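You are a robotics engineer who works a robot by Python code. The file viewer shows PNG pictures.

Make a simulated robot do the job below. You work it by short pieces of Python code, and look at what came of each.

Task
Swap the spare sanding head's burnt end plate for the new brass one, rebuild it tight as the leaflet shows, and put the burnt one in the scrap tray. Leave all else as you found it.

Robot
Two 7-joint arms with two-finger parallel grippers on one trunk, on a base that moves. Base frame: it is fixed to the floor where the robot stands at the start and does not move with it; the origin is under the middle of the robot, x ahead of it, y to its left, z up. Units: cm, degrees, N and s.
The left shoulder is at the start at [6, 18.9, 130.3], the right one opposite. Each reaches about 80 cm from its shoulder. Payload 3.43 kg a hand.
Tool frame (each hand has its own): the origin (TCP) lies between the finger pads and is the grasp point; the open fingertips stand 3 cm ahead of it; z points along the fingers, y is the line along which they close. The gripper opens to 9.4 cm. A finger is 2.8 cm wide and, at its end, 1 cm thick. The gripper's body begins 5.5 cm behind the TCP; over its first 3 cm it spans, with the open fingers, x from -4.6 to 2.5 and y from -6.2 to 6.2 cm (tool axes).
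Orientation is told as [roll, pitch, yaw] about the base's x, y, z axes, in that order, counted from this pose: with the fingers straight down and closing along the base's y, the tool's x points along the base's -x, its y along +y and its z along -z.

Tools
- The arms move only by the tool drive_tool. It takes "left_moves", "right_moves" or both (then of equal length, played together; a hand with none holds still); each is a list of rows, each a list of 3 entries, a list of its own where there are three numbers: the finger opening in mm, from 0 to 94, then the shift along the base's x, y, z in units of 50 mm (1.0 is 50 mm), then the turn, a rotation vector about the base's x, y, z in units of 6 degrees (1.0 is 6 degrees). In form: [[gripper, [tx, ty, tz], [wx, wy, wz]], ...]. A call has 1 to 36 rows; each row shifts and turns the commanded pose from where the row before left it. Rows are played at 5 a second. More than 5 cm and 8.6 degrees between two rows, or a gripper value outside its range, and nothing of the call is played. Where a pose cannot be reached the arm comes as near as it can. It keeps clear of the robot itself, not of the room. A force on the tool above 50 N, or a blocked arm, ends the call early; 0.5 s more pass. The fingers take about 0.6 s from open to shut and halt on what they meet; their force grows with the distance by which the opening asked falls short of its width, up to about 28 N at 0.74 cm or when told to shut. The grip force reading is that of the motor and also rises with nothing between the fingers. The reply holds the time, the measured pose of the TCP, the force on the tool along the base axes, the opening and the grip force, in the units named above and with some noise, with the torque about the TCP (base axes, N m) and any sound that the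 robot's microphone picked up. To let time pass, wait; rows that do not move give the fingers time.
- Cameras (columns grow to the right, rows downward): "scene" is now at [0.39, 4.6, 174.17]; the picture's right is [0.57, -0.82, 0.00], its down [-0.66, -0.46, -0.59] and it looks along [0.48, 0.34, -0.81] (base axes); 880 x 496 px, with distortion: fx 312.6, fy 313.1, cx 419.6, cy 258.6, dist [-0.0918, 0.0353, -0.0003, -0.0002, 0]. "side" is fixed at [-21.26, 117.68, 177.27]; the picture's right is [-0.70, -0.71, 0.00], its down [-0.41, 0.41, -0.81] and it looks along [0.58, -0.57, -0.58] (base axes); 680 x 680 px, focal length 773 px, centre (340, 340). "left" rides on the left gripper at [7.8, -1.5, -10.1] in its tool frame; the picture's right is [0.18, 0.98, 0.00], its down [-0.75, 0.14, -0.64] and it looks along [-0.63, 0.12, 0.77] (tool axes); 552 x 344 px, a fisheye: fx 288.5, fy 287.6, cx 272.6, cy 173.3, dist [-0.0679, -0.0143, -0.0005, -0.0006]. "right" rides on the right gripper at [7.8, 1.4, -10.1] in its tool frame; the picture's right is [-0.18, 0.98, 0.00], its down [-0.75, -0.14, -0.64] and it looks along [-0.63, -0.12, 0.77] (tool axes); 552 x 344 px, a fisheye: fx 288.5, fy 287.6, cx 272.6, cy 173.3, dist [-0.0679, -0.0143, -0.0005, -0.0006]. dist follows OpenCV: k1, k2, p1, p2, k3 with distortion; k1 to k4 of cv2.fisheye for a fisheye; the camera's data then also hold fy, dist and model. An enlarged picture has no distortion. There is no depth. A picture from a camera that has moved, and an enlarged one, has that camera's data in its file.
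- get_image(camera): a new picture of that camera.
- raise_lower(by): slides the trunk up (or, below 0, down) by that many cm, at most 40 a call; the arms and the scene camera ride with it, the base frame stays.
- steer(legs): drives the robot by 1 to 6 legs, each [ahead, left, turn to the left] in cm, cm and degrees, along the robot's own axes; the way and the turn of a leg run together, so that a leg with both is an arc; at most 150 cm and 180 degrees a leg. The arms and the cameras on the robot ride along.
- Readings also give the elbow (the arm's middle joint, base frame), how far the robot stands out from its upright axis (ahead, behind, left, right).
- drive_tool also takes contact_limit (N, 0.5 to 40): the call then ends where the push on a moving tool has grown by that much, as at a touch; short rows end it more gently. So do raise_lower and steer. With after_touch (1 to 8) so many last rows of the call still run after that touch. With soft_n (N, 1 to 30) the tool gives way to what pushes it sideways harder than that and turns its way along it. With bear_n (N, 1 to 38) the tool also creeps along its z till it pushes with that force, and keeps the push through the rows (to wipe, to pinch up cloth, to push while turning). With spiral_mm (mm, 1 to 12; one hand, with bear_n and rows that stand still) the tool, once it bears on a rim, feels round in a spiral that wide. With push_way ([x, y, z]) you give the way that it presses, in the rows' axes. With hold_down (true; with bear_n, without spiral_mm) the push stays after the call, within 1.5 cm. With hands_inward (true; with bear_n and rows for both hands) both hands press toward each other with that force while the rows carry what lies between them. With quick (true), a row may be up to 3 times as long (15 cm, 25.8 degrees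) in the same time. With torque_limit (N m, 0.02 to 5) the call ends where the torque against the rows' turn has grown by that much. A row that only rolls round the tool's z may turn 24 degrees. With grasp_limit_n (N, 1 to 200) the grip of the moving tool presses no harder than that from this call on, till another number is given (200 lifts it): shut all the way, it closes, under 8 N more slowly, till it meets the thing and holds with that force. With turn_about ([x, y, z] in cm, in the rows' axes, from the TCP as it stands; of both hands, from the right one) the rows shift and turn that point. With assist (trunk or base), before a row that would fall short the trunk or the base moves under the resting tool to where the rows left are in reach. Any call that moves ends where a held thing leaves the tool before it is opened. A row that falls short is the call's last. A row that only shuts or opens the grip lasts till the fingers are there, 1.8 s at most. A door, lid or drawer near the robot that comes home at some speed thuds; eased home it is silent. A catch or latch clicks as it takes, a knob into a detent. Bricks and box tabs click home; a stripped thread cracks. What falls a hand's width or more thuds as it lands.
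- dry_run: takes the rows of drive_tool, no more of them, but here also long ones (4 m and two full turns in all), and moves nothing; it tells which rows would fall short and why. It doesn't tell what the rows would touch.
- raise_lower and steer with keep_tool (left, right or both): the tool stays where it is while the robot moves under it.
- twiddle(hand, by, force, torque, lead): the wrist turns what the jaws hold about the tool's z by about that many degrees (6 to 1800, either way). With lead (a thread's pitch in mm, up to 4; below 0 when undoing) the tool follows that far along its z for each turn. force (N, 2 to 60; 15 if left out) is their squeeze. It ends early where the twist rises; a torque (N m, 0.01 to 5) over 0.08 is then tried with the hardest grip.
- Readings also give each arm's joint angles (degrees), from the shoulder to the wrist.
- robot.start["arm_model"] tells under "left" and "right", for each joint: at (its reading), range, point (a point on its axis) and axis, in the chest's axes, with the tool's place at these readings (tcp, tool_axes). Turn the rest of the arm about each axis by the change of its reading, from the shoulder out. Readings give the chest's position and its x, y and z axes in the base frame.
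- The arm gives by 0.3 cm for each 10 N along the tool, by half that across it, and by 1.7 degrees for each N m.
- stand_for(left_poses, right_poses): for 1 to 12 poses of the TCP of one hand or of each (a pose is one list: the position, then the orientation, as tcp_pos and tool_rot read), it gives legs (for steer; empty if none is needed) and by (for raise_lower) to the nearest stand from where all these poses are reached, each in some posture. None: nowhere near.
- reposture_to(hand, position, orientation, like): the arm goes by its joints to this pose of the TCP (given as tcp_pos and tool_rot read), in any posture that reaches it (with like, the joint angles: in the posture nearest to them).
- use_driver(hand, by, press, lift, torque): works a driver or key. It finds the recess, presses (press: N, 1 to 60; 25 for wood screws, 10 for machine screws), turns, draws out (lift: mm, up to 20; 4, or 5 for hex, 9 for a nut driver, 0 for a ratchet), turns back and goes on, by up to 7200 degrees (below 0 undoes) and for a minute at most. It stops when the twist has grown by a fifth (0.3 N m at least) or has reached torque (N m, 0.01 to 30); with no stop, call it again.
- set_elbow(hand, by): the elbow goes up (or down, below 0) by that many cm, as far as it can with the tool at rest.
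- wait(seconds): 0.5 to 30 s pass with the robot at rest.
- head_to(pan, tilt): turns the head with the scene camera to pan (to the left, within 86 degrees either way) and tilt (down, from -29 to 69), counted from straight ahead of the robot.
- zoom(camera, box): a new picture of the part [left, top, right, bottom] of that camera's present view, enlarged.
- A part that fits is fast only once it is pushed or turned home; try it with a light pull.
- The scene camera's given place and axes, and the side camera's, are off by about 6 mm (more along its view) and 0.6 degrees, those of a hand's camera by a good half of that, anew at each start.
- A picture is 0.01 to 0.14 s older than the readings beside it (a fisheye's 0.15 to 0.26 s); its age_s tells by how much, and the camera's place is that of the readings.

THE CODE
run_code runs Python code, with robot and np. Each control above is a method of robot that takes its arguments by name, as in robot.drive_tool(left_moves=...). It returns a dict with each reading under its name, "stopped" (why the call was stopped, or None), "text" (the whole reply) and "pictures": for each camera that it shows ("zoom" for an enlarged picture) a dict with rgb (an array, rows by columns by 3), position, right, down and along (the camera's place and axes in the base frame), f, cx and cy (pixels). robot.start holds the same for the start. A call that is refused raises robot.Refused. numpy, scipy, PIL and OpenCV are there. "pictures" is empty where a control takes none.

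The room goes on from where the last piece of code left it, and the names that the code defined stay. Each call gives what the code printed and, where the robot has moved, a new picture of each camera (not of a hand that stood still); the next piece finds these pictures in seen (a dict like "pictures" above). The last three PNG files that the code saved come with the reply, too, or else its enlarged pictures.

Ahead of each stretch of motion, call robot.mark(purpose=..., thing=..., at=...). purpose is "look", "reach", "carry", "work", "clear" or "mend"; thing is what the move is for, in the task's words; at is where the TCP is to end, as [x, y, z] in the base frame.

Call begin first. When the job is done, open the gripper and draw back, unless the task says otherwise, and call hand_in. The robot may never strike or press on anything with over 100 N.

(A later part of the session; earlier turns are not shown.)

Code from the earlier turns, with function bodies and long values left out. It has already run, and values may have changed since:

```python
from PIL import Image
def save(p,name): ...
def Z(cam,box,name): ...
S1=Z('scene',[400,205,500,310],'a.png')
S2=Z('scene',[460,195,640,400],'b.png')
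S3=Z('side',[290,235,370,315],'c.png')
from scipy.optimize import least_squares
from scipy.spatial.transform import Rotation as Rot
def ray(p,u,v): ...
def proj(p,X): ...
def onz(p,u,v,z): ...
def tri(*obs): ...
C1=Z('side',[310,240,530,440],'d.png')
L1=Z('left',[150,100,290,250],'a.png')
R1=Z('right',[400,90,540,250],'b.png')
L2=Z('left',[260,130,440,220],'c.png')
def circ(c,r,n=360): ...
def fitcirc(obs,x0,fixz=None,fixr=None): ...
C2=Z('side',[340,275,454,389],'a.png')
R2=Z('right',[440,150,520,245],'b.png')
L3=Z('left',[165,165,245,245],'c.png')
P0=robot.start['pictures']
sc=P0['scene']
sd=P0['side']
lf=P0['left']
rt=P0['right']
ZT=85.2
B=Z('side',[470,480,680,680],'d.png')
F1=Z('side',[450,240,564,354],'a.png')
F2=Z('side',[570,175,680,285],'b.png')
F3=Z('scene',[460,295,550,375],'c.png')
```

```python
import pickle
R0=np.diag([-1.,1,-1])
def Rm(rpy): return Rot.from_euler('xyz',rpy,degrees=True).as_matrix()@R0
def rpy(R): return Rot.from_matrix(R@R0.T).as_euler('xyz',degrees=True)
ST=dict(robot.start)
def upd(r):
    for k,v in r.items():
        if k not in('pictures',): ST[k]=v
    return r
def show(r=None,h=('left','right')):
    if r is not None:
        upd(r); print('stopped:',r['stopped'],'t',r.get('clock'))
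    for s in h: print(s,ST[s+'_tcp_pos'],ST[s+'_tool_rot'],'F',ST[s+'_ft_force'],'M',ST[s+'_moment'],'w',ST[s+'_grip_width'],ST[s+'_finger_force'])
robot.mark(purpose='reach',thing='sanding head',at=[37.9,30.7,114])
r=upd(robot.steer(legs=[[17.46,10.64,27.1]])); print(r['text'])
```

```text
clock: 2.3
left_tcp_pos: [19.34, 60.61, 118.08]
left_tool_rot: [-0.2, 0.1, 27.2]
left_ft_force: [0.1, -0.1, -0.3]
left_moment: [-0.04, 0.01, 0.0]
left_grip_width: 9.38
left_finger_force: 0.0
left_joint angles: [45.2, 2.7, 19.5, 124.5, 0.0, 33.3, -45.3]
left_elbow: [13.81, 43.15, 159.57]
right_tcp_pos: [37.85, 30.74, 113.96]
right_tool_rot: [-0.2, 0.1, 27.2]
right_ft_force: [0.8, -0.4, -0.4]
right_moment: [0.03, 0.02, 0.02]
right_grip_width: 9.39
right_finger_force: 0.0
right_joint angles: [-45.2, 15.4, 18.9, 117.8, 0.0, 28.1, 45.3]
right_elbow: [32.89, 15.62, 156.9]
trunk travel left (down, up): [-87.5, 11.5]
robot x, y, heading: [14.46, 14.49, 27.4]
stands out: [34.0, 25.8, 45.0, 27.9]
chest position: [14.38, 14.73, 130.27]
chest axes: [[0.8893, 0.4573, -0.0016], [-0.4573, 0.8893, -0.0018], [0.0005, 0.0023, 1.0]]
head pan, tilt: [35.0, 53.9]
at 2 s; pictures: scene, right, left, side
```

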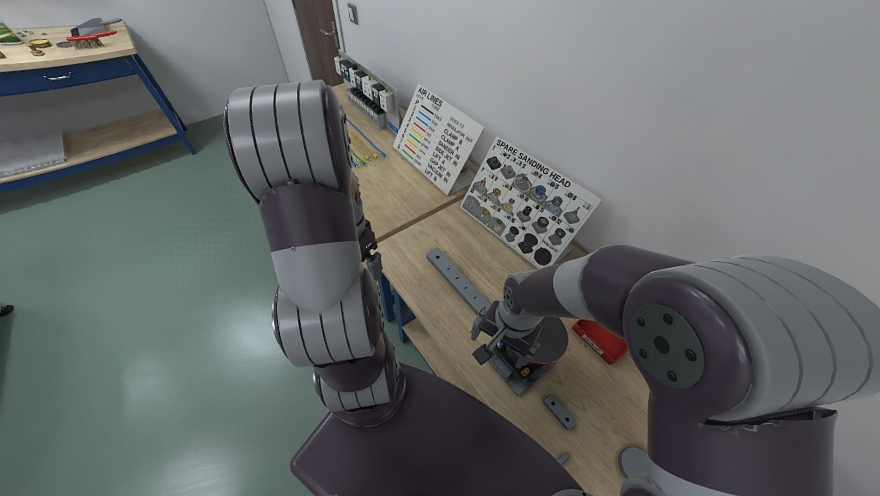

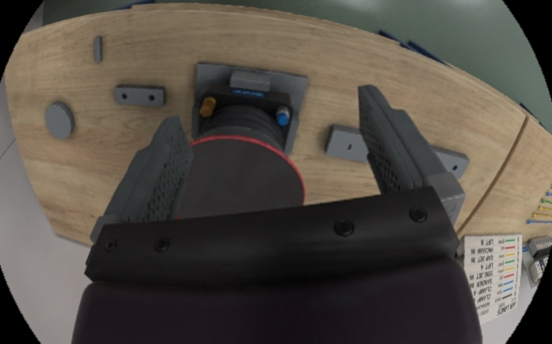

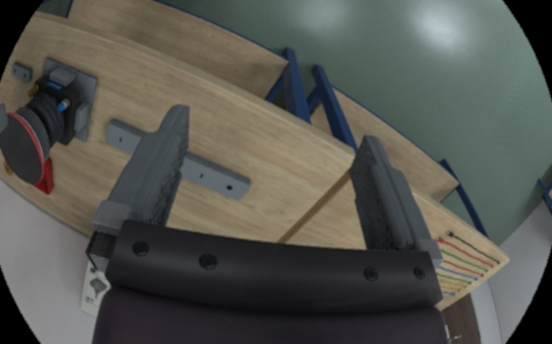

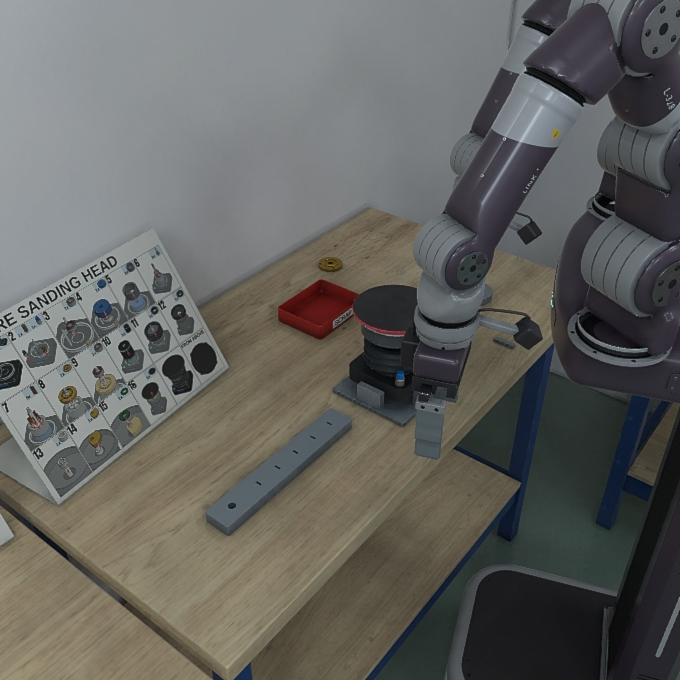

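```python
R3=Z('right',[180,55,320,215],'a.png')
L4=Z('left',[0,50,150,200],'b.png')
S4=Z('scene',[420,240,590,440],'c.png')
P1=dict(seen); ST1=dict(ST)
```

```text
3.10 times; it has an f, cx and cy of its own
0.83 times; it has an f, cx and cy of its own
2.38 times; it has an f, cx and cy of its own
at 2 s; pictures: a.png, b.png, c.png
```

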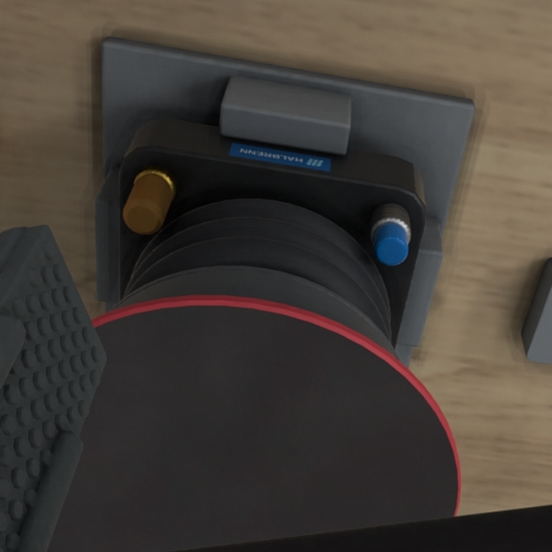

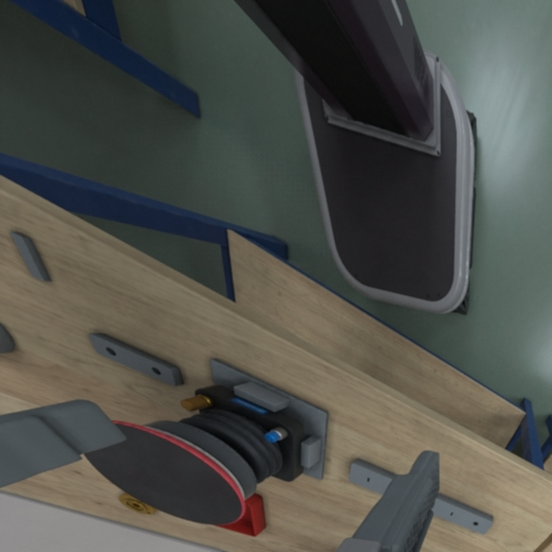

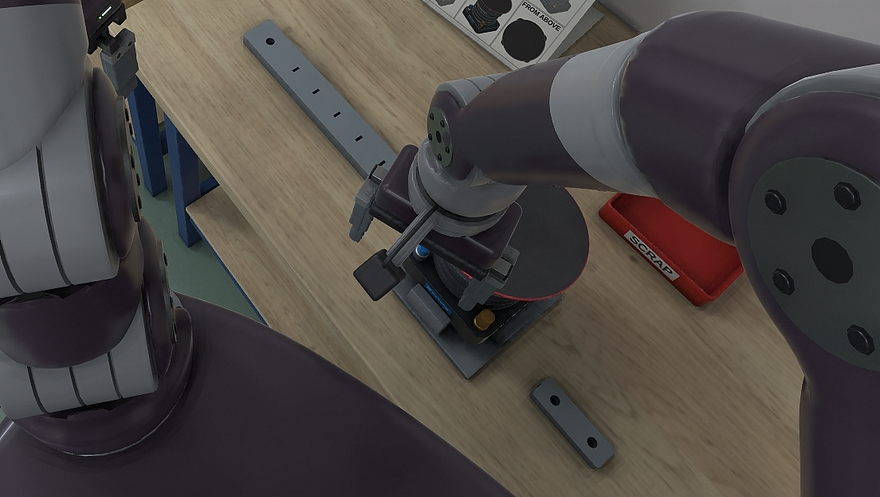

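```python
R4=Z('right',[35,25,185,150],'a.png')
L5=Z('left',[100,110,260,210],'b.png')
C3=Z('side',[200,400,360,540],'c.png')
```

```text
1.51 times; it has an f, cx and cy of its own
2.80 times; it has an f, cx and cy of its own
4.25 times; it has an f, cx and cy of its own
at 2 s; pictures: a.png, b.png, c.png
```

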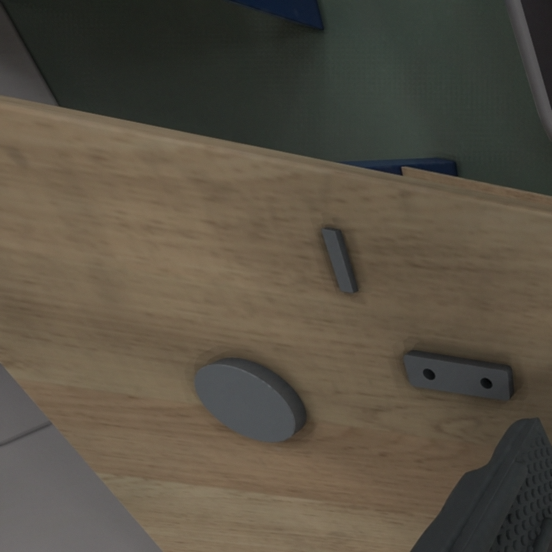

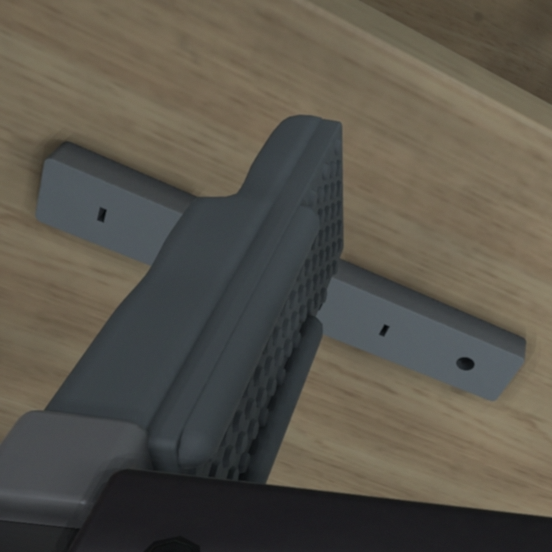

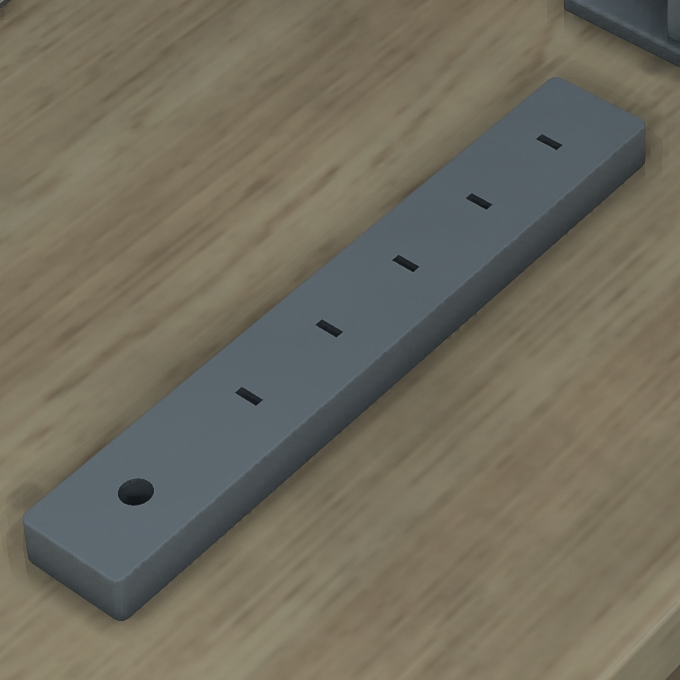

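```python
def frame(p): return np.stack([p['right'],p['down'],p['along']],1)
def tag(p,cam,parent): p['cam']=cam; p['F']=frame(parent); return p
for k in P0: tag(P0[k],k,P0[k]); tag(P1[k],k,P1[k])
for p in (S1,S2,F3): tag(p,'scene',P0['scene'])
for p in (C1,C2,C3,S3,F1,F2): tag(p,'side',P0['side'])
for p in (L1,L2,L3): tag(p,'left',P0['left'])
for p in (R1,R2): tag(p,'right',P0['right'])
for p in (R3,R4): tag(p,'right',P1['right'])
for p in (L4,L5): tag(p,'left',P1['left'])
tag(S4,'scene',P1['scene'])
CAMS=['scene','side','left','right']; CAL={c:np.zeros(6) for c in CAMS}
def cor(p,cal=None):
    c=(cal or CAL)[p['cam']]; F=p['F']; q=dict(p)
    Q=F@Rot.from_rotvec(np.radians(c[3:])).as_matrix()@np.linalg.inv(F)
    q['position']=np.array(p['position'])+F@c[:3]
    for a in('right','down','along'): q[a]=Q@p[a]
    return q
def TP(st,h): return np.array(st[h+'_tcp_pos']),Rm(st[h+'_tool_rot'])
ST0=robot.start
OBS={'blue':[(S1,312,287),(C1,279,441),(L1,316,262),(R1,192,237),(R3,391,251),(S4,423,252)],
'brass':[(S1,441,337),(C1,369,359),(R3,142,219),(S4,483,321)],
'cornerL':[(S1,250,368),(C1,288,597),(L1,396,117),(R1,179,156),(R3,474,104)],
'cornerR':[(S1,455,459),(C1,433,464),(R3,104,41),(S4,469,376)],
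's1':[(S1,203,213),(C1,59,597),(L2,96,282),(R1,269,221),(C3,549,142),(L5,102,214.5)],
's2':[(S1,151,191),(C1,8,640),(L2,158,285),(R1,322,210),(C3,479,201.5),(S4,359,138)],
's3':[(S1,100,170),(L2,220,287),(R1,378,198),(C3,405.5,263.5),(S4,337,115)],
's4':[(R1,436,185),(C3,329,328.5),(S4,316,91.5)],
's5':[(R1,498,171),(C3,249,396.5),(S4,296,69),(L5,384,330)],
'hole':[(C3,136,491.5),(S4,270,41),(L5,465,364)],
'h1':[(S1,587,430),(C1,413,367),(S4,555,400),(R4,487,383.5),(L4,156,371.5)],
'h2':[(C1,453,331),(S4,592,442),(R4,429,374),(L4,111,351)],
'plate':[(S2,433,85),(S3,344,237),(L4,138,505)]}
# tool-fixed points: (picture,u,v,state,hand,point in tool frame)
TOBS=[(F1,385,437,ST0,'left',[-1.3,-4.7,3]),(F1,481,480,ST0,'left',[1.3,-4.7,3]),(F2,265,461,ST0,'right',[-1.3,-4.7,3]),(F2,355,492,ST0,'right',[1.3,-4.7,3])]
PTS={k:tri(*v)[0] for k,v in OBS.items()}
def bundle(verbose=True):
    global CAL,PTS
    names=list(OBS)
    for k in names:
        if k not in PTS: PTS[k]=tri(*[(cor(p),u,v) for p,u,v in OBS[k]])[0]
    def un(x): return {c:x[6*i:6*i+6] for i,c in enumerate(CAMS)},{k:x[24+3*i:27+3*i] for i,k in enumerate(names)}
    def res(x):
        cal,pts=un(x); out=[]; cache={}
        def C(p):
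            if id(p) not in cache: cache[id(p)]=cor(p,cal)
            return cache[id(p)]
        for k in names:
            for p,u,v in OBS[k]:
                q=C(p); d=np.linalg.norm(pts[k]-q['position']); s=np.hypot(1.2,0.04*q['f']/d)
                out+=list((proj(q,pts[k])[0]-[u,v])/s)
        for p,u,v,st,h,X in TOBS:
            t,R=TP(st,h); q=C(p); W=t+R@np.array(X); d=np.linalg.norm(W-q['position']); s=np.hypot(1.2,0.1*q['f']/d)
            out+=list((proj(q,W)[0]-[u,v])/s)
        for c in CAMS:
            s=0.6 if c in('scene','side') else 0.33
            out+=list(cal[c][:3]/(s*np.array([.7,.7,1.2])))+list(cal[c][3:]/(s*.7))
        return np.array(out)
    x0=np.concatenate([CAL[c] for c in CAMS]+[PTS[k] for k in names])
    s=least_squares(res,x0,loss='soft_l1'); CAL,PTS=un(s.x)
    cov=np.linalg.inv(s.jac.T@s.jac); sd_=np.sqrt(np.diag(cov))
    if verbose:
        print('rms',np.sqrt(np.mean(s.fun**2)),'max',np.abs(s.fun).max())
        for i,c in enumerate(CAMS): print(c,np.round(CAL[c],2),np.round(sd_[6*i:6*i+6],2))
        for i,k in enumerate(names): print(k,np.round(PTS[k],2),np.round(sd_[24+3*i:27+3*i],2))
    return s
s=bundle()
def redpts(p,n=40):
    a=p['rgb'].astype(int); red=(a[...,0]>110)&(a[...,0]-a[...,1]>55)&(a[...,2]>a[...,1]-4)
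    return red
padC2=[(78,190),(110,118),(200,75),(320,57),(450,77),(550,130),(590,205),(560,268),(470,317),(340,337),(200,312),(110,255)]
padR3=[(100,325),(150,310),(210,305),(290,316),(370,352),(430,408),(456,480)]
padL3=[(90,234),(200,240),(300,267),(400,318),(470,383),(507,460)]
padR2=[(125,242),(200,208),(310,189),(390,202),(425,245),(400,300),(300,365),(150,413)]
print(fitcirc([(cor(C2),padC2),(cor(R3),padR3),(cor(L3),padL3),(cor(R2),padR2),(cor(S1),[(298,175),(400,86),(537,185),(430,273),(490,106),(330,112)])],[52,31,103,7.5]))
```

```text
rms 0.8618568893308933 max 4.780887148172973
scene [ 0.41 -0.03 -0.22 -0.23  0.2   0.12] [0.4  0.33 0.29 0.19 0.24 0.14]
side [ 0.09  0.06 -0.23 -0.13  0.16 -0.04] [0.3  0.28 0.53 0.15 0.16 0.16]
left [-0.09 -0.42 -0.25  0.06 -0.38 -0.01] [0.17 0.21 0.22 0.21 0.18 0.12]
right [ 0.12  0.14  0.15 -0.17  0.07 -0.32] [0.18 0.19 0.2  0.25 0.16 0.11]
blue [46.91 34.79 93.39] [0.24 0.15 0.24]
brass [48.08 25.48 93.91] [0.24 0.17 0.23]
cornerL [43.27 37.57 85.39] [0.24 0.14 0.28]
cornerR [45.27 21.88 85.53] [0.24 0.18 0.27]
s1 [51.54 47.82 86.84] [0.28 0.15 0.27]
s2 [50.99 52.27 86.83] [0.28 0.15 0.28]
s3 [50.4  56.76 86.81] [0.29 0.16 0.28]
s4 [49.84 61.23 86.79] [0.29 0.17 0.29]
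s5 [49.22 65.73 86.82] [0.3  0.17 0.3 ]
hole [48.5  71.68 86.78] [0.31 0.18 0.33]
h1 [52.05 15.57 86.15] [0.28 0.21 0.28]
h2 [52.63 10.65 86.24] [0.3  0.27 0.33]
plate [93.11  7.14 85.47] [0.55 0.36 0.39]
(array([ 52.27,  30.62, 102.8 ,   7.49]), 0.113)
at 2 s; pictures: none, as the robot has not moved
```

```python
AX=np.array([52.27,30.62])
def fitrz(obs,z0,r0,c=None):
    c=AX if c is None else c
    def res(x): return np.array([np.linalg.norm(onz(cor(p),u,v,x[0])[:2]-c)-x[1] for p,pts in obs for u,v in pts])
    s=least_squares(res,[z0,r0]); return np.round(s.x,2),round(float(np.sqrt(np.mean(s.fun**2))),3)
print('shroud bottom',fitrz([(C2,[(126,335),(160,385),(230,423),(330,438),(430,421),(500,378),(527,340)]),(L3,[(130,134),(200,137),(300,165),(400,235),(455,300)]),(R3,[(150,288),(230,266),(310,281),(370,320)])],99,6))
print('backing bottom',fitrz([(C2,[(135,297),(200,340),(330,367),(450,347),(520,312)]),(L3,[(100,210),(200,212),(300,243),(400,298)])],101,6.2))
print('red bottom',fitrz([(C2,[(120,280),(200,331),(335,358),(450,340),(530,302)]),(L3,[(100,219),(200,221),(300,249),(400,301)]),(R3,[(150,302),(210,295),(290,306),(370,343)])],102,7))
print('bellows 1',fitrz([(C2,[(143,410),(190,472),(320,511),(450,472),(500,415)]),(L3,[(150,72),(230,67),(330,100),(420,175)]),(R3,[(170,255),(240,236),(320,255)])],95,5.3))
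print('bellows 3',fitrz([(C2,[(145,500),(200,562),(310,594),(440,562),(497,495)]),(R3,[(170,225),(250,199),(330,222)])],91,5.3))
for k,v in ST.items():
    if 'joint' in k: print(k,v)
```

```text
shroud bottom (array([98.29,  5.98]), 0.186)
backing bottom (array([101.15,   6.48]), 0.105)
red bottom (array([102.14,   7.31]), 0.118)
bellows 1 (array([95.22,  5.39]), 0.17)
bellows 3 (array([92.06,  5.4 ]), 0.091)
left_joint angles [45.2, 2.7, 19.5, 124.5, 0.0, 33.3, -45.3]
right_joint angles [-45.2, 15.4, 18.9, 117.8, 0.0, 28.1, 45.3]
at 2 s; pictures: none, as the robot has not moved
```

```python
from scipy.spatial.transform import Slerp
TA=np.radians(7.1); NV=np.array([np.cos(TA),np.sin(TA)]); TV=np.array([-np.sin(TA),np.cos(TA)])
def nt(n,t): return n*NV+t*TV
def Rz(a): return Rot.from_euler('z',a,degrees=True).as_matrix()
def Rd(yaw,tilt=0):  # fingers down; tilt>0 swings the fingertips away from the camera side
    return Rm([0,-tilt,yaw])
GRIP={'left':94.,'right':94.}
def pose(h): return np.array(ST[h+'_tcp_pos'],float),Rm(ST[h+'_tool_rot'])
def dense(p0,R0_,g0,wps,blend=3.0):
    P=[np.array(p0,float)];Rs=[R0_];G=[g0]
    for w in wps:
        P.append(np.array(w[0],float)); Rs.append(w[1] if len(w)>1 and w[1] is not None else Rs[-1]); G.append(w[2] if len(w)>2 and w[2] is not None else G[-1])
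    n=len(P)-1; sl=Slerp(np.arange(n+1),Rot.from_matrix(Rs)); s=np.linspace(0,n,200*n+1)
    X=np.stack([np.interp(s,np.arange(n+1),[p[i] for p in P]) for i in range(3)],1)
    for k in range(1,n):
        la=np.linalg.norm(P[k]-P[k-1]); lb=np.linalg.norm(P[k+1]-P[k])
        if min(la,lb)<1e-6 or blend<=0: continue
        d=min(blend,.45*la,.45*lb); a=d/la; b=d/lb
        A=P[k]+(P[k-1]-P[k])*a; Bq=P[k]+(P[k+1]-P[k])*b
        m=(s>=k-a)&(s<=k+b); u=np.where(s[m]<k,0.5*(s[m]-(k-a))/a,0.5+0.5*(s[m]-k)/b)[:,None]
        X[m]=(1-u)**2*A+2*u*(1-u)*P[k]+u**2*Bq
    return X,sl(s),np.interp(s,np.arange(n+1),G)
def cost(X,Q,v,w):
    dl=np.linalg.norm(np.diff(X,axis=0),axis=1)/v; da=np.degrees((Q[1:]*Q[:-1].inv()).magnitude())/w
    return np.concatenate([[0],np.cumsum(np.maximum(np.maximum(dl,da),1e-9))])
def ease(N):
    w=np.ones(N)
    if N>=4: w[0]=.55; w[-1]=.4; w[-2]=.8
    return np.concatenate([[0],np.cumsum(w)])/w.sum()
def mkrows(X,Q,G,c,N):
    u=ease(N)*c[-1]; i=np.arange(len(c)); f=np.interp(u,c,i)
    Xs=np.stack([np.interp(f,i,X[:,k]) for k in range(3)],1); Qs=Slerp(i,Q)(f); Gs=np.interp(f,i,G)
    return [[float(np.clip(Gs[k+1],0,94)),((Xs[k+1]-Xs[k])/5).tolist(),(np.degrees((Qs[k+1]*Qs[k].inv()).as_rotvec())/6).tolist()] for k in range(N)]
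def plan(left=None,right=None,v=4.2,w=8.0,blend=3.0,N=None,start=None,hold=0):
    D={}
    for h,wp in(('left',left),('right',right)):
        if wp:
            p,R=(start or {}).get(h) or pose(h); X,Q,G=dense(p,R,GRIP[h],wp,blend); D[h]=(X,Q,G,cost(X,Q,v,w))
    if N is None:
        c=max(d[3][-1] for d in D.values()); N=max(1,int(np.ceil(c)))
        if N>=4: N=int(np.ceil(c+1.25))
    out={h+'_moves':mkrows(*d,N) for h,d in D.items()}
    for k in out: out[k]+= [[out[k][-1][0],[0,0,0],[0,0,0]]]*hold
    return out
def go(rows,quiet=False,**kw):
    r=robot.drive_tool(**rows,**kw); upd(r)
    for k,v in rows.items(): GRIP[k[:-6]]=v[-1][0]
    if not quiet:
        show(r,[k[:-6] for k in rows])
        extra=[l for l in r['text'].split('\n') if not l.startswith(('clock','left_','right_','trunk','robot x','stands','chest','head pan'))]
        if extra: print('\n'.join(extra))
    return r
def dry(rows): print(len(list(rows.values())[0]),'rows:',robot.dry_run(**rows)['text'])
def two(c,z,rad,az,tilt=10):
    # TCP poses of both hands round centre c; z is the TCP height, az the direction of the left hand
    e=np.array([np.cos(np.radians(az)),np.sin(np.radians(az))])
    return (np.r_[c+e*rad,z],Rd(az-180,tilt)),(np.r_[c-e*rad,z],Rd(az,tilt))
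AZ=110
Lp,Rp=two(AX,104.6,9.9,AZ)
print(Lp[0],rpy(Lp[1]),Lp[1][:,0],Lp[1][:,2],Rp[0],rpy(Rp[1]))
rows=plan(left=[(Lp[0]+[-1,2.5,6],Lp[1],60),(Lp[0],)],right=[(Rp[0]+[1,-2.5,7],Rp[1],60),(Rp[0],)])
dry(rows)
PADSET=nt(65.5,5)
L2p,R2p=two(PADSET,88.8,8.7,97)
dry(plan(left=[(Lp[0]+[0,0,6],Lp[1],60),(L2p[0]+[0,0,20],L2p[1]),(L2p[0],)],right=[(Rp[0]+[0,0,6],Rp[1],60),(R2p[0]+[0,0,20],R2p[1]),(R2p[0],)]))
```

```text
[ 48.88400058  39.92295695 104.6       ] [  0. -10. -70.] [-0.33682409  0.92541658 -0.17364818] [ 0.05939117 -0.16317591 -0.98480775] [ 55.65599942  21.31704305 104.6       ] [-6.36110936e-15 -1.00000000e+01  1.10000000e+02]
15 rows: every row is in reach
24 rows: every row is in reach
at 2 s; pictures: scene, side
```

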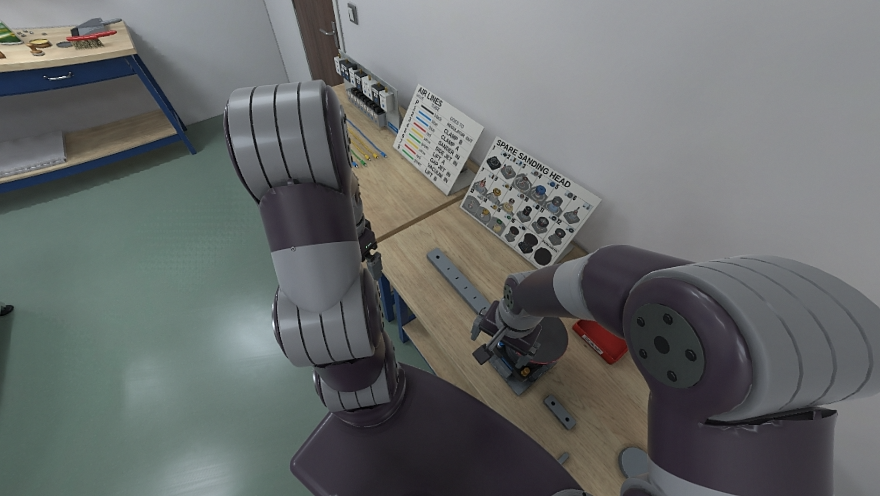

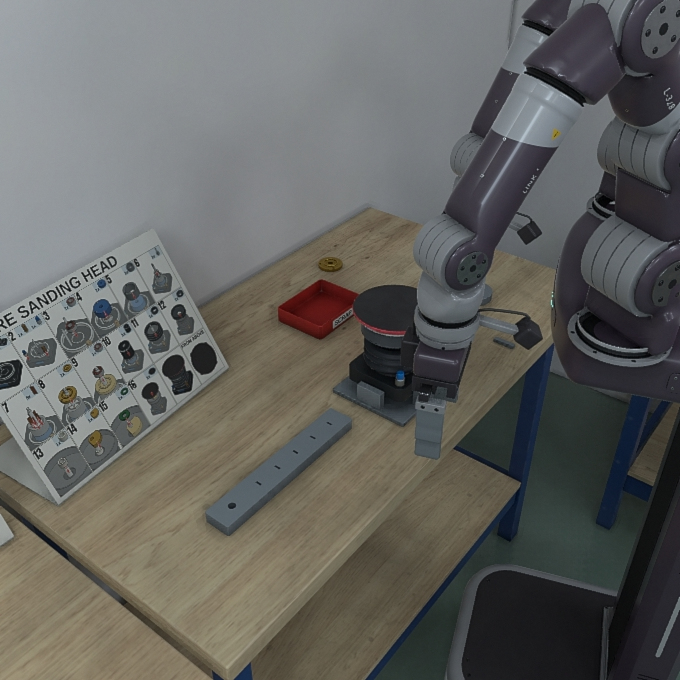

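```python
ZP=104.7
Lp,Rp=two(AX,ZP,9.3,AZ,8)
robot.mark(purpose='reach',thing='sanding pad',at=Rp[0].round(1).tolist())
rows=plan(left=[(Lp[0]+[-1,2.5,4],Lp[1],60),(Lp[0],)],right=[(Rp[0]+[0,-2,6],Rp[1],60),(Rp[0],)])
r=go(rows); print(ST['left_joint angles'],ST['right_joint angles'],ST['chest position'])
```

```text
stopped: None t 6.6
left [49.03, 39.11, 105.01] [0.0, -8.0, -70.1] F [-0.2, 0.1, 0.4] M [-0.01, -0.01, -0.03] w 6.05 0.0
right [55.46, 21.89, 104.55] [0.4, -8.2, 109.8] F [-0.4, 0.3, 0.1] M [0.01, -0.04, -0.01] w 6.04 0.1
left joints allow a turn about the tool's z of: [70.0, -270.0]
right joints allow a turn about the tool's z of: [280.0, -80.0]
[-15.3, 31.6, 28.5, 96.3, 19.7, 23.5, -100.1] [-6.5, 24.9, 35.2, 101.8, 26.5, 18.2, -101.4] [14.54, 14.38, 130.26]
at 7 s; pictures: scene, right, left, side
```

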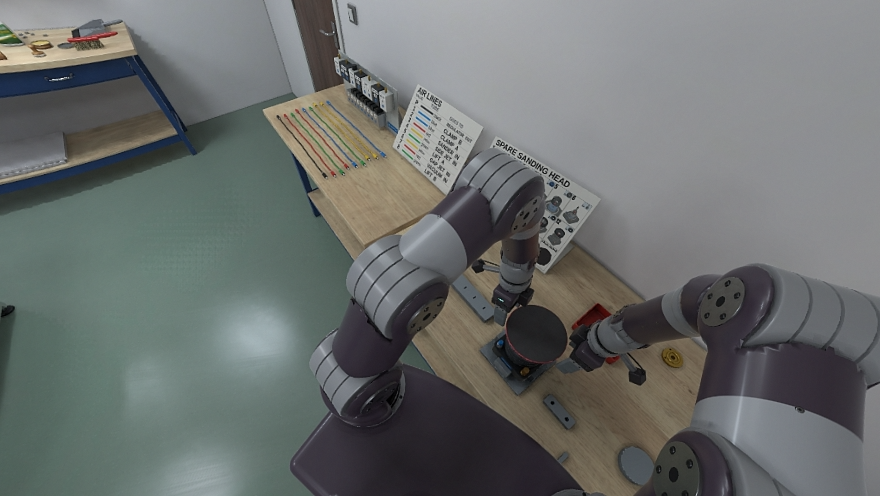

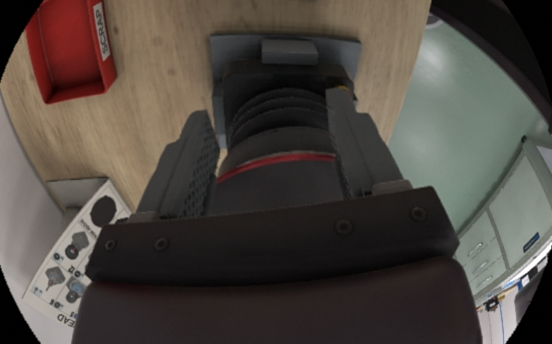

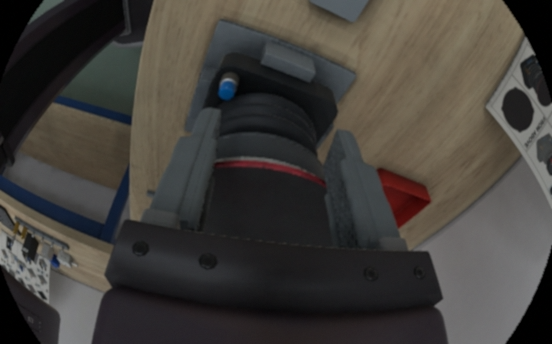

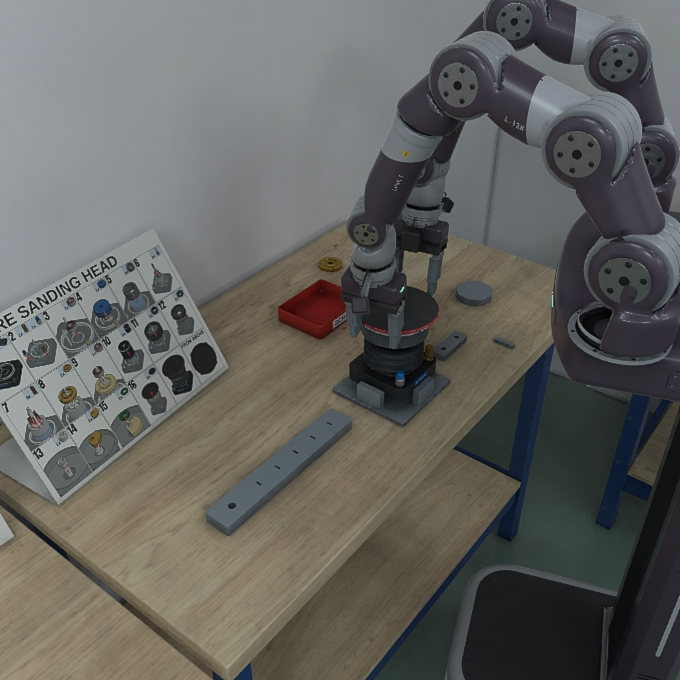

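```python
def ZZ(cam,box,name=None):
    par=robot.get_image(camera=cam)['pictures'][cam]
    p=robot.zoom(camera=cam,box=box)['pictures']['zoom']; tag(p,cam,par); p['st']=dict(ST)
    if name: save(p,name)
    return p
r=robot.get_image(camera='left'); print(r['text'], r['pictures']['left']['position'], seen['left']['position'])
L6=ZZ('left',[195,10,365,200],'a.png')
R5=ZZ('right',[195,20,375,200],'b.png')
S5=ZZ('scene',[470,285,610,400],'c.png')
ST2=dict(ST)
```

```text
taken [ 44.67  47.24 113.92] [ 44.67  47.24 113.92]
at 7 s; pictures: a.png, b.png, c.png
```

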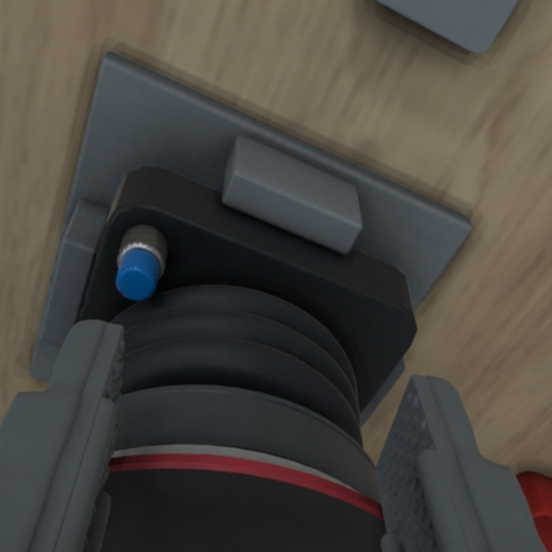

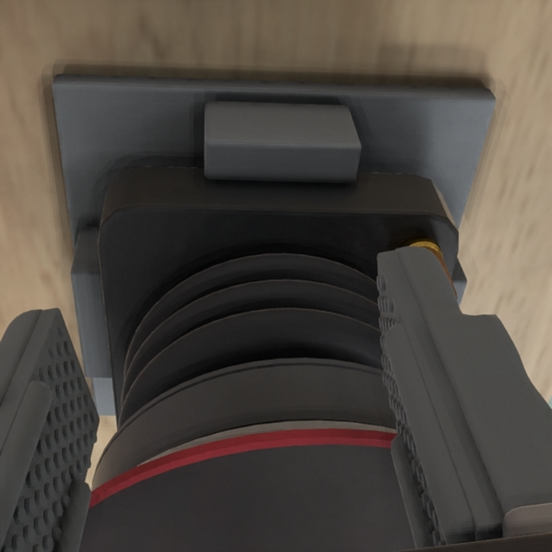

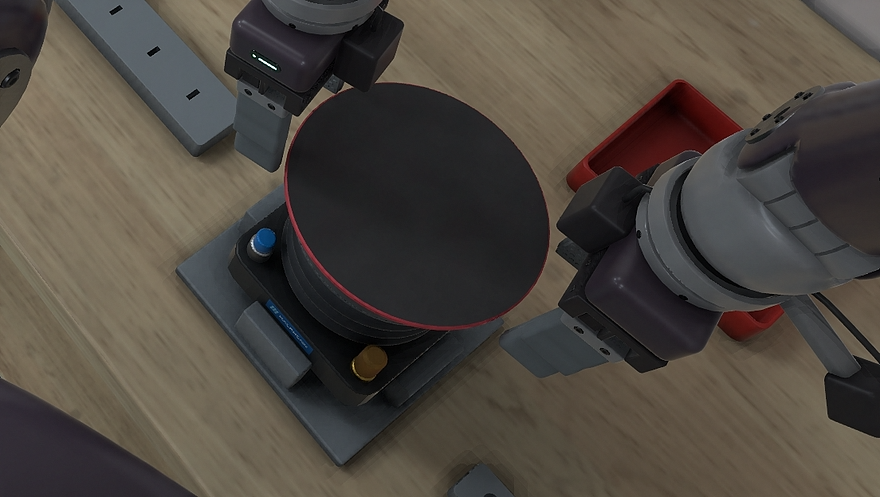

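```python
OBS['blue']+=[(L6,136,284),(S5,266,236)]
OBS['brass']+=[(S5,373,357)]
OBS['cornerL']+=[(L6,105,56),(S5,176,270)]
OBS['cornerR']+=[(R5,495,97),(S5,341,463)]
OBS['s1']+=[(S5,193.5,95)]; OBS['s2']+=[(S5,153.5,51)]; OBS['s3']+=[(S5,115,9)]
OBS['cornerBL']=[(L6,473,226),(C1,71,493)]
OBS['cornerBR']=[(R5,53,81),(S1,543,286)]
COBS={'pad':[(C2,padC2),(R3,padR3),(L3,padL3),(R2,padR2),(S1,[(298,175),(400,86),(537,185),(430,273),(490,106),(330,112)]),
 (L6,[(115,471),(180,468),(260,478),(330,495),(380,517)]),(R5,[(95,503),(160,474),(250,451),(330,444),(385,446)]),
 (S5,[(288,175),(310,115),(395,82),(480,116),(535,175),(549,235),(525,295),(450,326),(370,304),(310,245)])]}
CIR={'pad':np.array([52.27,30.62,102.8,7.5])}
def bundle(verbose=True):
    global CAL,PTS,CIR
    names=list(OBS); cn=list(COBS)
    for k in names:
        if k not in PTS: PTS[k]=tri(*[(cor(p),u,v) for p,u,v in OBS[k]])[0]
    o=24+3*len(names)
    def un(x): return {c:x[6*i:6*i+6] for i,c in enumerate(CAMS)},{k:x[24+3*i:27+3*i] for i,k in enumerate(names)},{k:x[o+4*i:o+4*i+4] for i,k in enumerate(cn)}
    lab=[]
    def res(x):
        cal,pts,cir=un(x); out=[]; cache={}; lab.clear()
        def C(p):
            if id(p) not in cache: cache[id(p)]=cor(p,cal)
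            return cache[id(p)]
        for k in names:
            for j,(p,u,v) in enumerate(OBS[k]):
                q=C(p); d=np.linalg.norm(pts[k]-q['position']); s=np.hypot(1.2,0.06*q['f']/d)
                out+=list((proj(q,pts[k])[0]-[u,v])/s); lab.extend([(k,j,p['cam'])]*2)
        for k in cn:
            for j,(p,pp) in enumerate(COBS[k]):
                q=C(p)
                for u,v in pp:
                    X=onz(q,u,v,cir[k][2]); out.append((np.linalg.norm(X[:2]-cir[k][:2])-cir[k][3])/(0.05*np.sqrt(len(pp)))); lab.append((k,j,p['cam']))
        for p,u,v,st,h,X in TOBS:
            t,R=TP(st,h); q=C(p); W=t+R@np.array(X); d=np.linalg.norm(W-q['position']); s=np.hypot(1.2,0.1*q['f']/d)
            out+=list((proj(q,W)[0]-[u,v])/s); lab.extend([('tool',h,p['cam'])]*2)
        for c in CAMS:
            s=0.6 if c in('scene','side') else 0.33
            out+=list(cal[c][:3]/(s*np.array([.7,.7,1.2])))+list(cal[c][3:]/(s*.7)); lab.extend([('prior',c)]*6)
        return np.array(out)
    x0=np.concatenate([CAL[c] for c in CAMS]+[PTS[k] for k in names]+[CIR[k] for k in cn])
    s=least_squares(res,x0,loss='soft_l1'); CAL,PTS,CIR=un(s.x)
    sd_=np.sqrt(np.diag(np.linalg.inv(s.jac.T@s.jac)))
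    if verbose:
        print('rms',np.sqrt(np.mean(s.fun**2)),[(lab[i],round(s.fun[i],1)) for i in np.argsort(-np.abs(s.fun))[:6]])
        for i,c in enumerate(CAMS): print(c,np.round(CAL[c],2),np.round(sd_[6*i:6*i+6],2))
        if verbose>1:
            for i,k in enumerate(names): print(k,np.round(PTS[k],2),np.round(sd_[24+3*i:27+3*i],2))
        for i,k in enumerate(cn): print(k,np.round(CIR[k],2),np.round(sd_[o+4*i:o+4*i+4],2))
    return s
s=bundle(2)
```

```text
rms 0.7808405822156318 [(('brass', 3, 'scene'), np.float64(-4.4)), (('blue', 5, 'scene'), np.float64(-4.3)), (('brass', 3, 'scene'), np.float64(3.4)), (('prior', 'left'), np.float64(-3.3)), (('cornerL', 1, 'side'), np.float64(2.9)), (('prior', 'left'), np.float64(-2.5))]
scene [ 0.28 -0.07 -0.3  -0.27  0.35  0.21] [0.31 0.28 0.16 0.16 0.18 0.11]
side [-0.01  0.18  0.39 -0.02  0.28  0.09] [0.27 0.27 0.3  0.14 0.11 0.11]
left [ 0.07 -0.57 -0.13 -0.18 -0.76  0.09] [0.1  0.11 0.13 0.12 0.13 0.1 ]
right [-0.01  0.24  0.02 -0.12  0.01 -0.19] [0.09 0.12 0.12 0.16 0.12 0.08]
blue [46.87 34.64 93.55] [0.08 0.06 0.15]
brass [48.01 25.33 94.01] [0.11 0.08 0.18]
cornerL [43.24 37.42 85.53] [0.08 0.07 0.18]
cornerR [45.31 21.72 85.57] [0.06 0.06 0.15]
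s1 [51.54 47.61 86.99] [0.09 0.08 0.17]
s2 [50.99 52.05 87.01] [0.09 0.09 0.17]
s3 [50.4  56.53 87.01] [0.1  0.1  0.18]
s4 [49.84 61.   87.  ] [0.11 0.11 0.18]
s5 [49.23 65.51 87.03] [0.11 0.11 0.18]
hole [48.48 71.44 87.05] [0.14 0.11 0.23]
h1 [52.01 15.42 86.25] [0.11 0.1  0.19]
h2 [52.58 10.48 86.33] [0.14 0.15 0.23]
plate [92.93  6.85 85.64] [0.28 0.23 0.31]
cornerBL [59.   39.32 85.47] [0.2  0.16 0.33]
cornerBR [61.11 23.65 85.51] [0.11 0.15 0.41]
pad [ 52.22  30.51 102.94   7.47] [0.06 0.06 0.12 0.03]
at 7 s; pictures: none, as the robot has not moved
```

```python
AX=CIR['pad'][:2].copy(); ZP=104.75
Lp,Rp=two(AX,ZP,8.8,AZ,8)
robot.mark(purpose='reach',thing='sanding pad',at=Rp[0].round(1).tolist())
r=go(plan(left=[Lp],right=[Rp],N=2))
still=lambda h,n,g=None:[[GRIP[h] if g is None else g,[0,0,0],[0,0,0]] for _ in range(n)]
r=go(dict(left_moves=still('left',4),right_moves=still('right',4)),bear_n=14,hands_inward=True)
def mid():
    a,b=pose('left')[0],pose('right')[0]; return ((a+b)/2).round(2),round(np.linalg.norm(a-b)/2,2),round(np.degrees(np.arctan2(*(a-b)[1::-1])),1)
print(mid())
```

```text
stopped: None t 7.5
left [49.19, 38.82, 104.66] [0.1, -7.8, -70.1] F [-0.7, 0.9, 1.4] M [0.05, 0.08, -0.03] w 6.05 0.6
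right [55.22, 22.11, 104.84] [-0.3, -7.7, 110.1] F [0.2, 1.4, -0.2] M [0.01, -0.03, -0.02] w 6.04 0.1
left joints allow a turn about the tool's z of: [70.0, -270.0]
right joints allow a turn about the tool's z of: [280.0, -80.0]
stopped: None t 8.4
left [49.04, 38.66, 104.71] [-0.1, -7.5, -70.1] F [-7.8, 13.4, 1.3] M [0.2, 0.16, -0.11] w 6.08 1.6
right [55.09, 22.62, 104.84] [-0.3, -7.5, 109.8] F [4.7, -7.3, -0.4] M [-0.2, -0.06, -0.25] w 6.06 0.3
left joints allow a turn about the tool's z of: [70.0, -270.0]
right joints allow a turn about the tool's z of: [280.0, -80.0]
(array([ 52.06,  30.64, 104.78]), np.float64(8.57), np.float64(110.7))
at 8 s; pictures: scene, right, left, side
```

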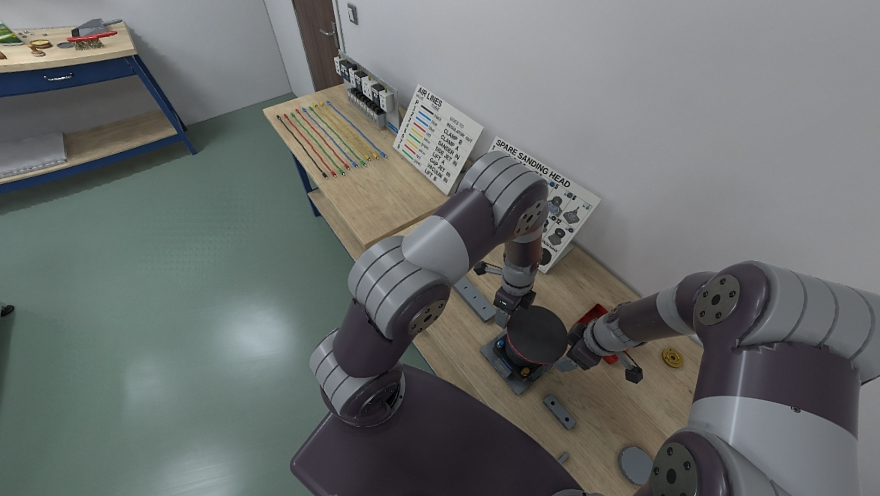

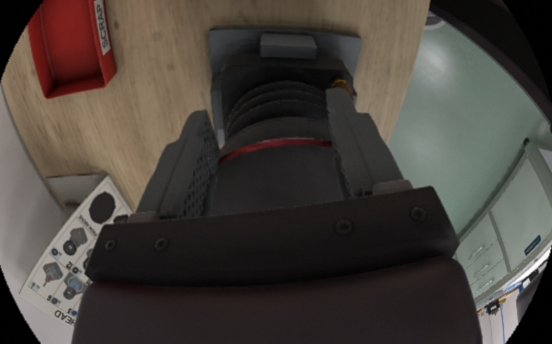

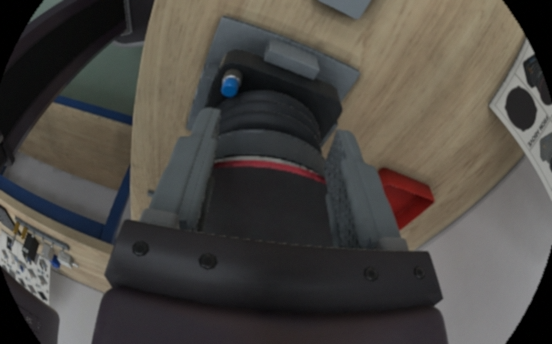

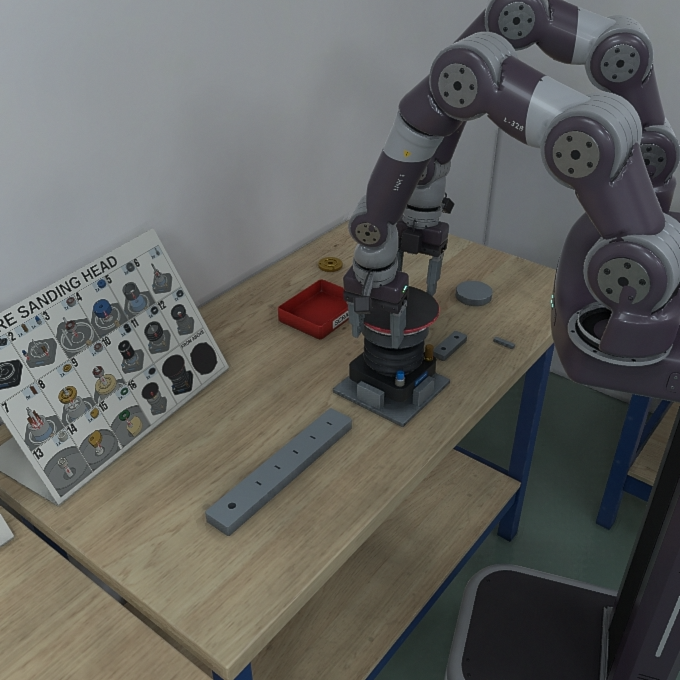

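```python
A0=ZZ('scene',[470,285,610,400]); A0s=ZZ('side',[340,275,454,430])
robot.mark(purpose='work',thing='sanding pad',at=(pose('right')[0]+[0,0,.4]).round(1).tolist())
def both(d,n,rot=0,hold=0):
    row=lambda h:[[GRIP[h],(np.array(d,float)/5/n).tolist(),[0,0,rot/6/n]] for _ in range(n)]+still(h,hold)
    return dict(left_moves=row('left'),right_moves=row('right'))
r=go(both([0,0,.4],3,hold=2),bear_n=14,hands_inward=True); print(mid())
A1s=ZZ('side',[340,275,454,430])
Image.fromarray(np.hstack([A0s['rgb'],A1s['rgb']])).save('a.png')
```

```text
stopped: None t 9.6
left [49.1, 38.53, 105.06] [-0.1, -7.3, -70.2] F [-7.7, 14.9, 0.4] M [0.32, -0.02, -0.15] w 6.08 1.3
right [54.99, 22.46, 105.22] [-0.1, -7.4, 109.7] F [6.2, -11.5, -0.9] M [-0.26, 0.0, -0.21] w 6.08 1.0
left joints allow a turn about the tool's z of: [70.0, -270.0]
right joints allow a turn about the tool's z of: [280.0, -80.0]
heard: pop
(array([ 52.04,  30.5 , 105.14]), np.float64(8.56), np.float64(110.1))
at 10 s; pictures: scene, right, side, a.png
```

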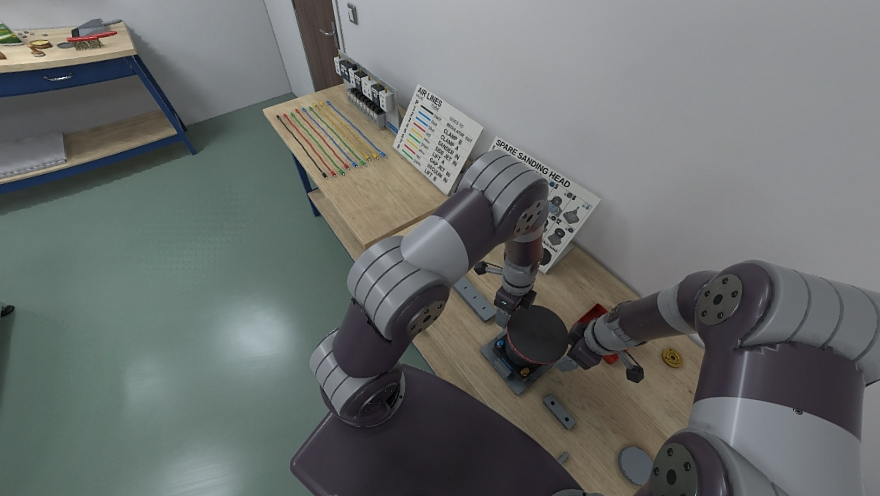

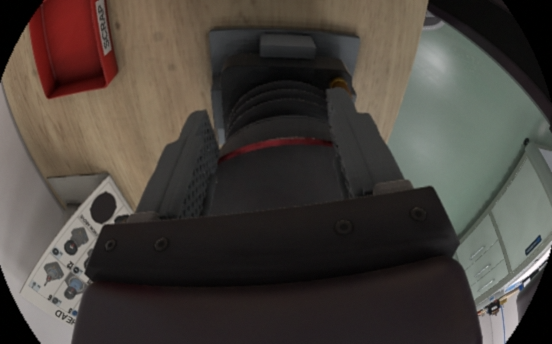

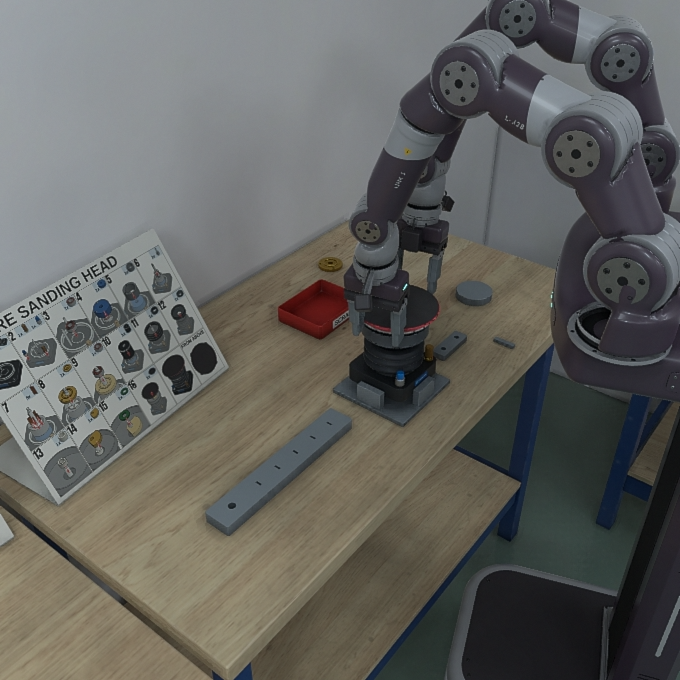

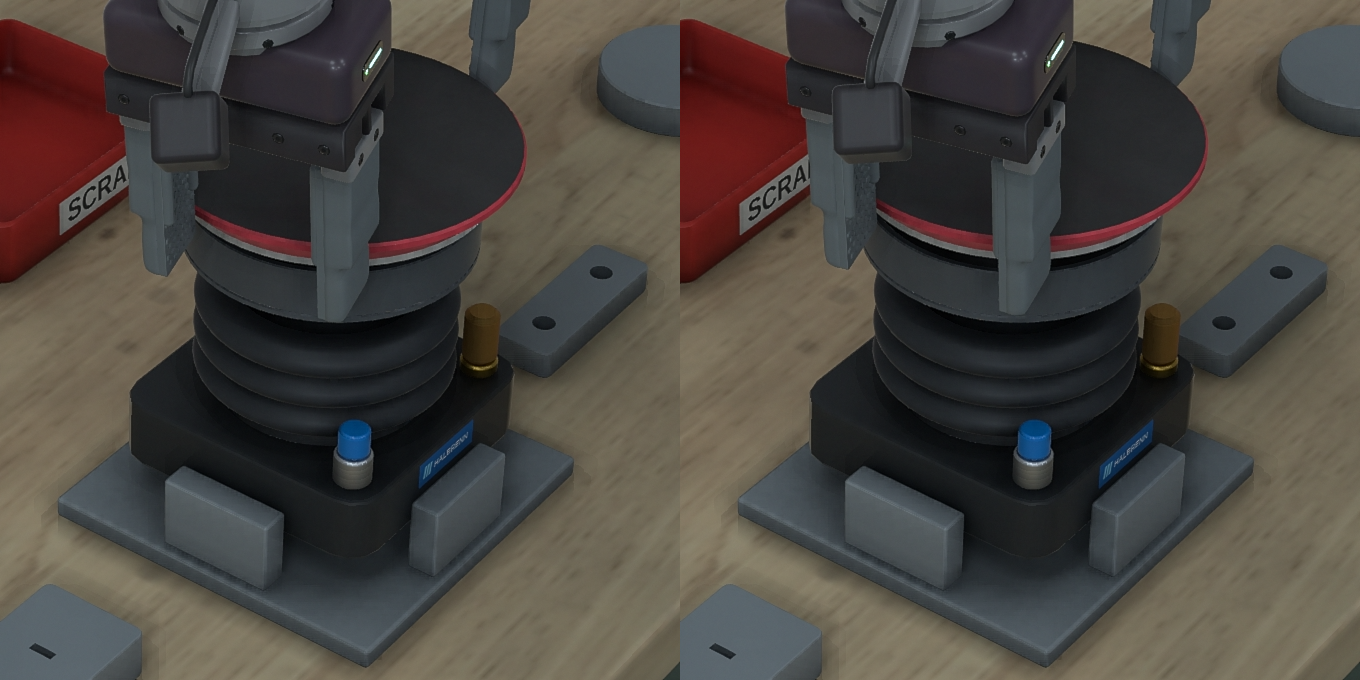

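```python
SEAT={'pad':dict(mid=np.array([52.05,30.55,104.78]),az=110.3,rad=8.57)}
PADSET=nt(68.5,41)
def carry2(ds,**kw):
    # same shifts for both hands; ds are offsets from the present poses
    return plan(left=[(pose('left')[0]+d,) for d in ds],right=[(pose('right')[0]+d,) for d in ds],**kw)
m=mid()[0]; d=np.r_[PADSET-m[:2],0]
ds=[np.array([0,0,4.5]),d*0.9+[0,0,4.5],d+[0,0,-13.5]]
rows=carry2(ds,v=2.6,blend=2.0); dry(rows)
dry(carry2(ds+[d+[0,0,-16.6]],v=2.6,blend=2.0))
import io,contextlib
ok='every row' in robot.dry_run(**carry2(ds+[d+[0,0,-16.6]],v=2.6,blend=2.0))['text']
if ok:
    robot.mark(purpose='carry',thing='sanding pad',at=(pose('right')[0]+d+[0,0,-16.5]).round(1).tolist())
    r=go(rows,bear_n=14,hands_inward=True); print(mid())
```

```text
17 rows: every row is in reach
19 rows: every row is in reach
stopped: None t 13.5
left [61.27, 53.9, 91.58] [-0.2, -8.0, -69.8] F [-0.2, -0.3, -0.8] M [-0.05, 0.0, -0.03] w 6.05 0.0
right [64.86, 44.34, 91.67] [-0.2, -7.8, 110.1] F [-0.4, -0.3, -0.2] M [-0.02, -0.01, 0.01] w 6.01 0.0
left joints allow a turn about the tool's z of: [70.0, -270.0]
right joints allow a turn about the tool's z of: [240.0, -100.0]
(array([63.06, 49.12, 91.62]), np.float64(5.11), np.float64(110.6))
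at 14 s; pictures: scene, right, left, side
```

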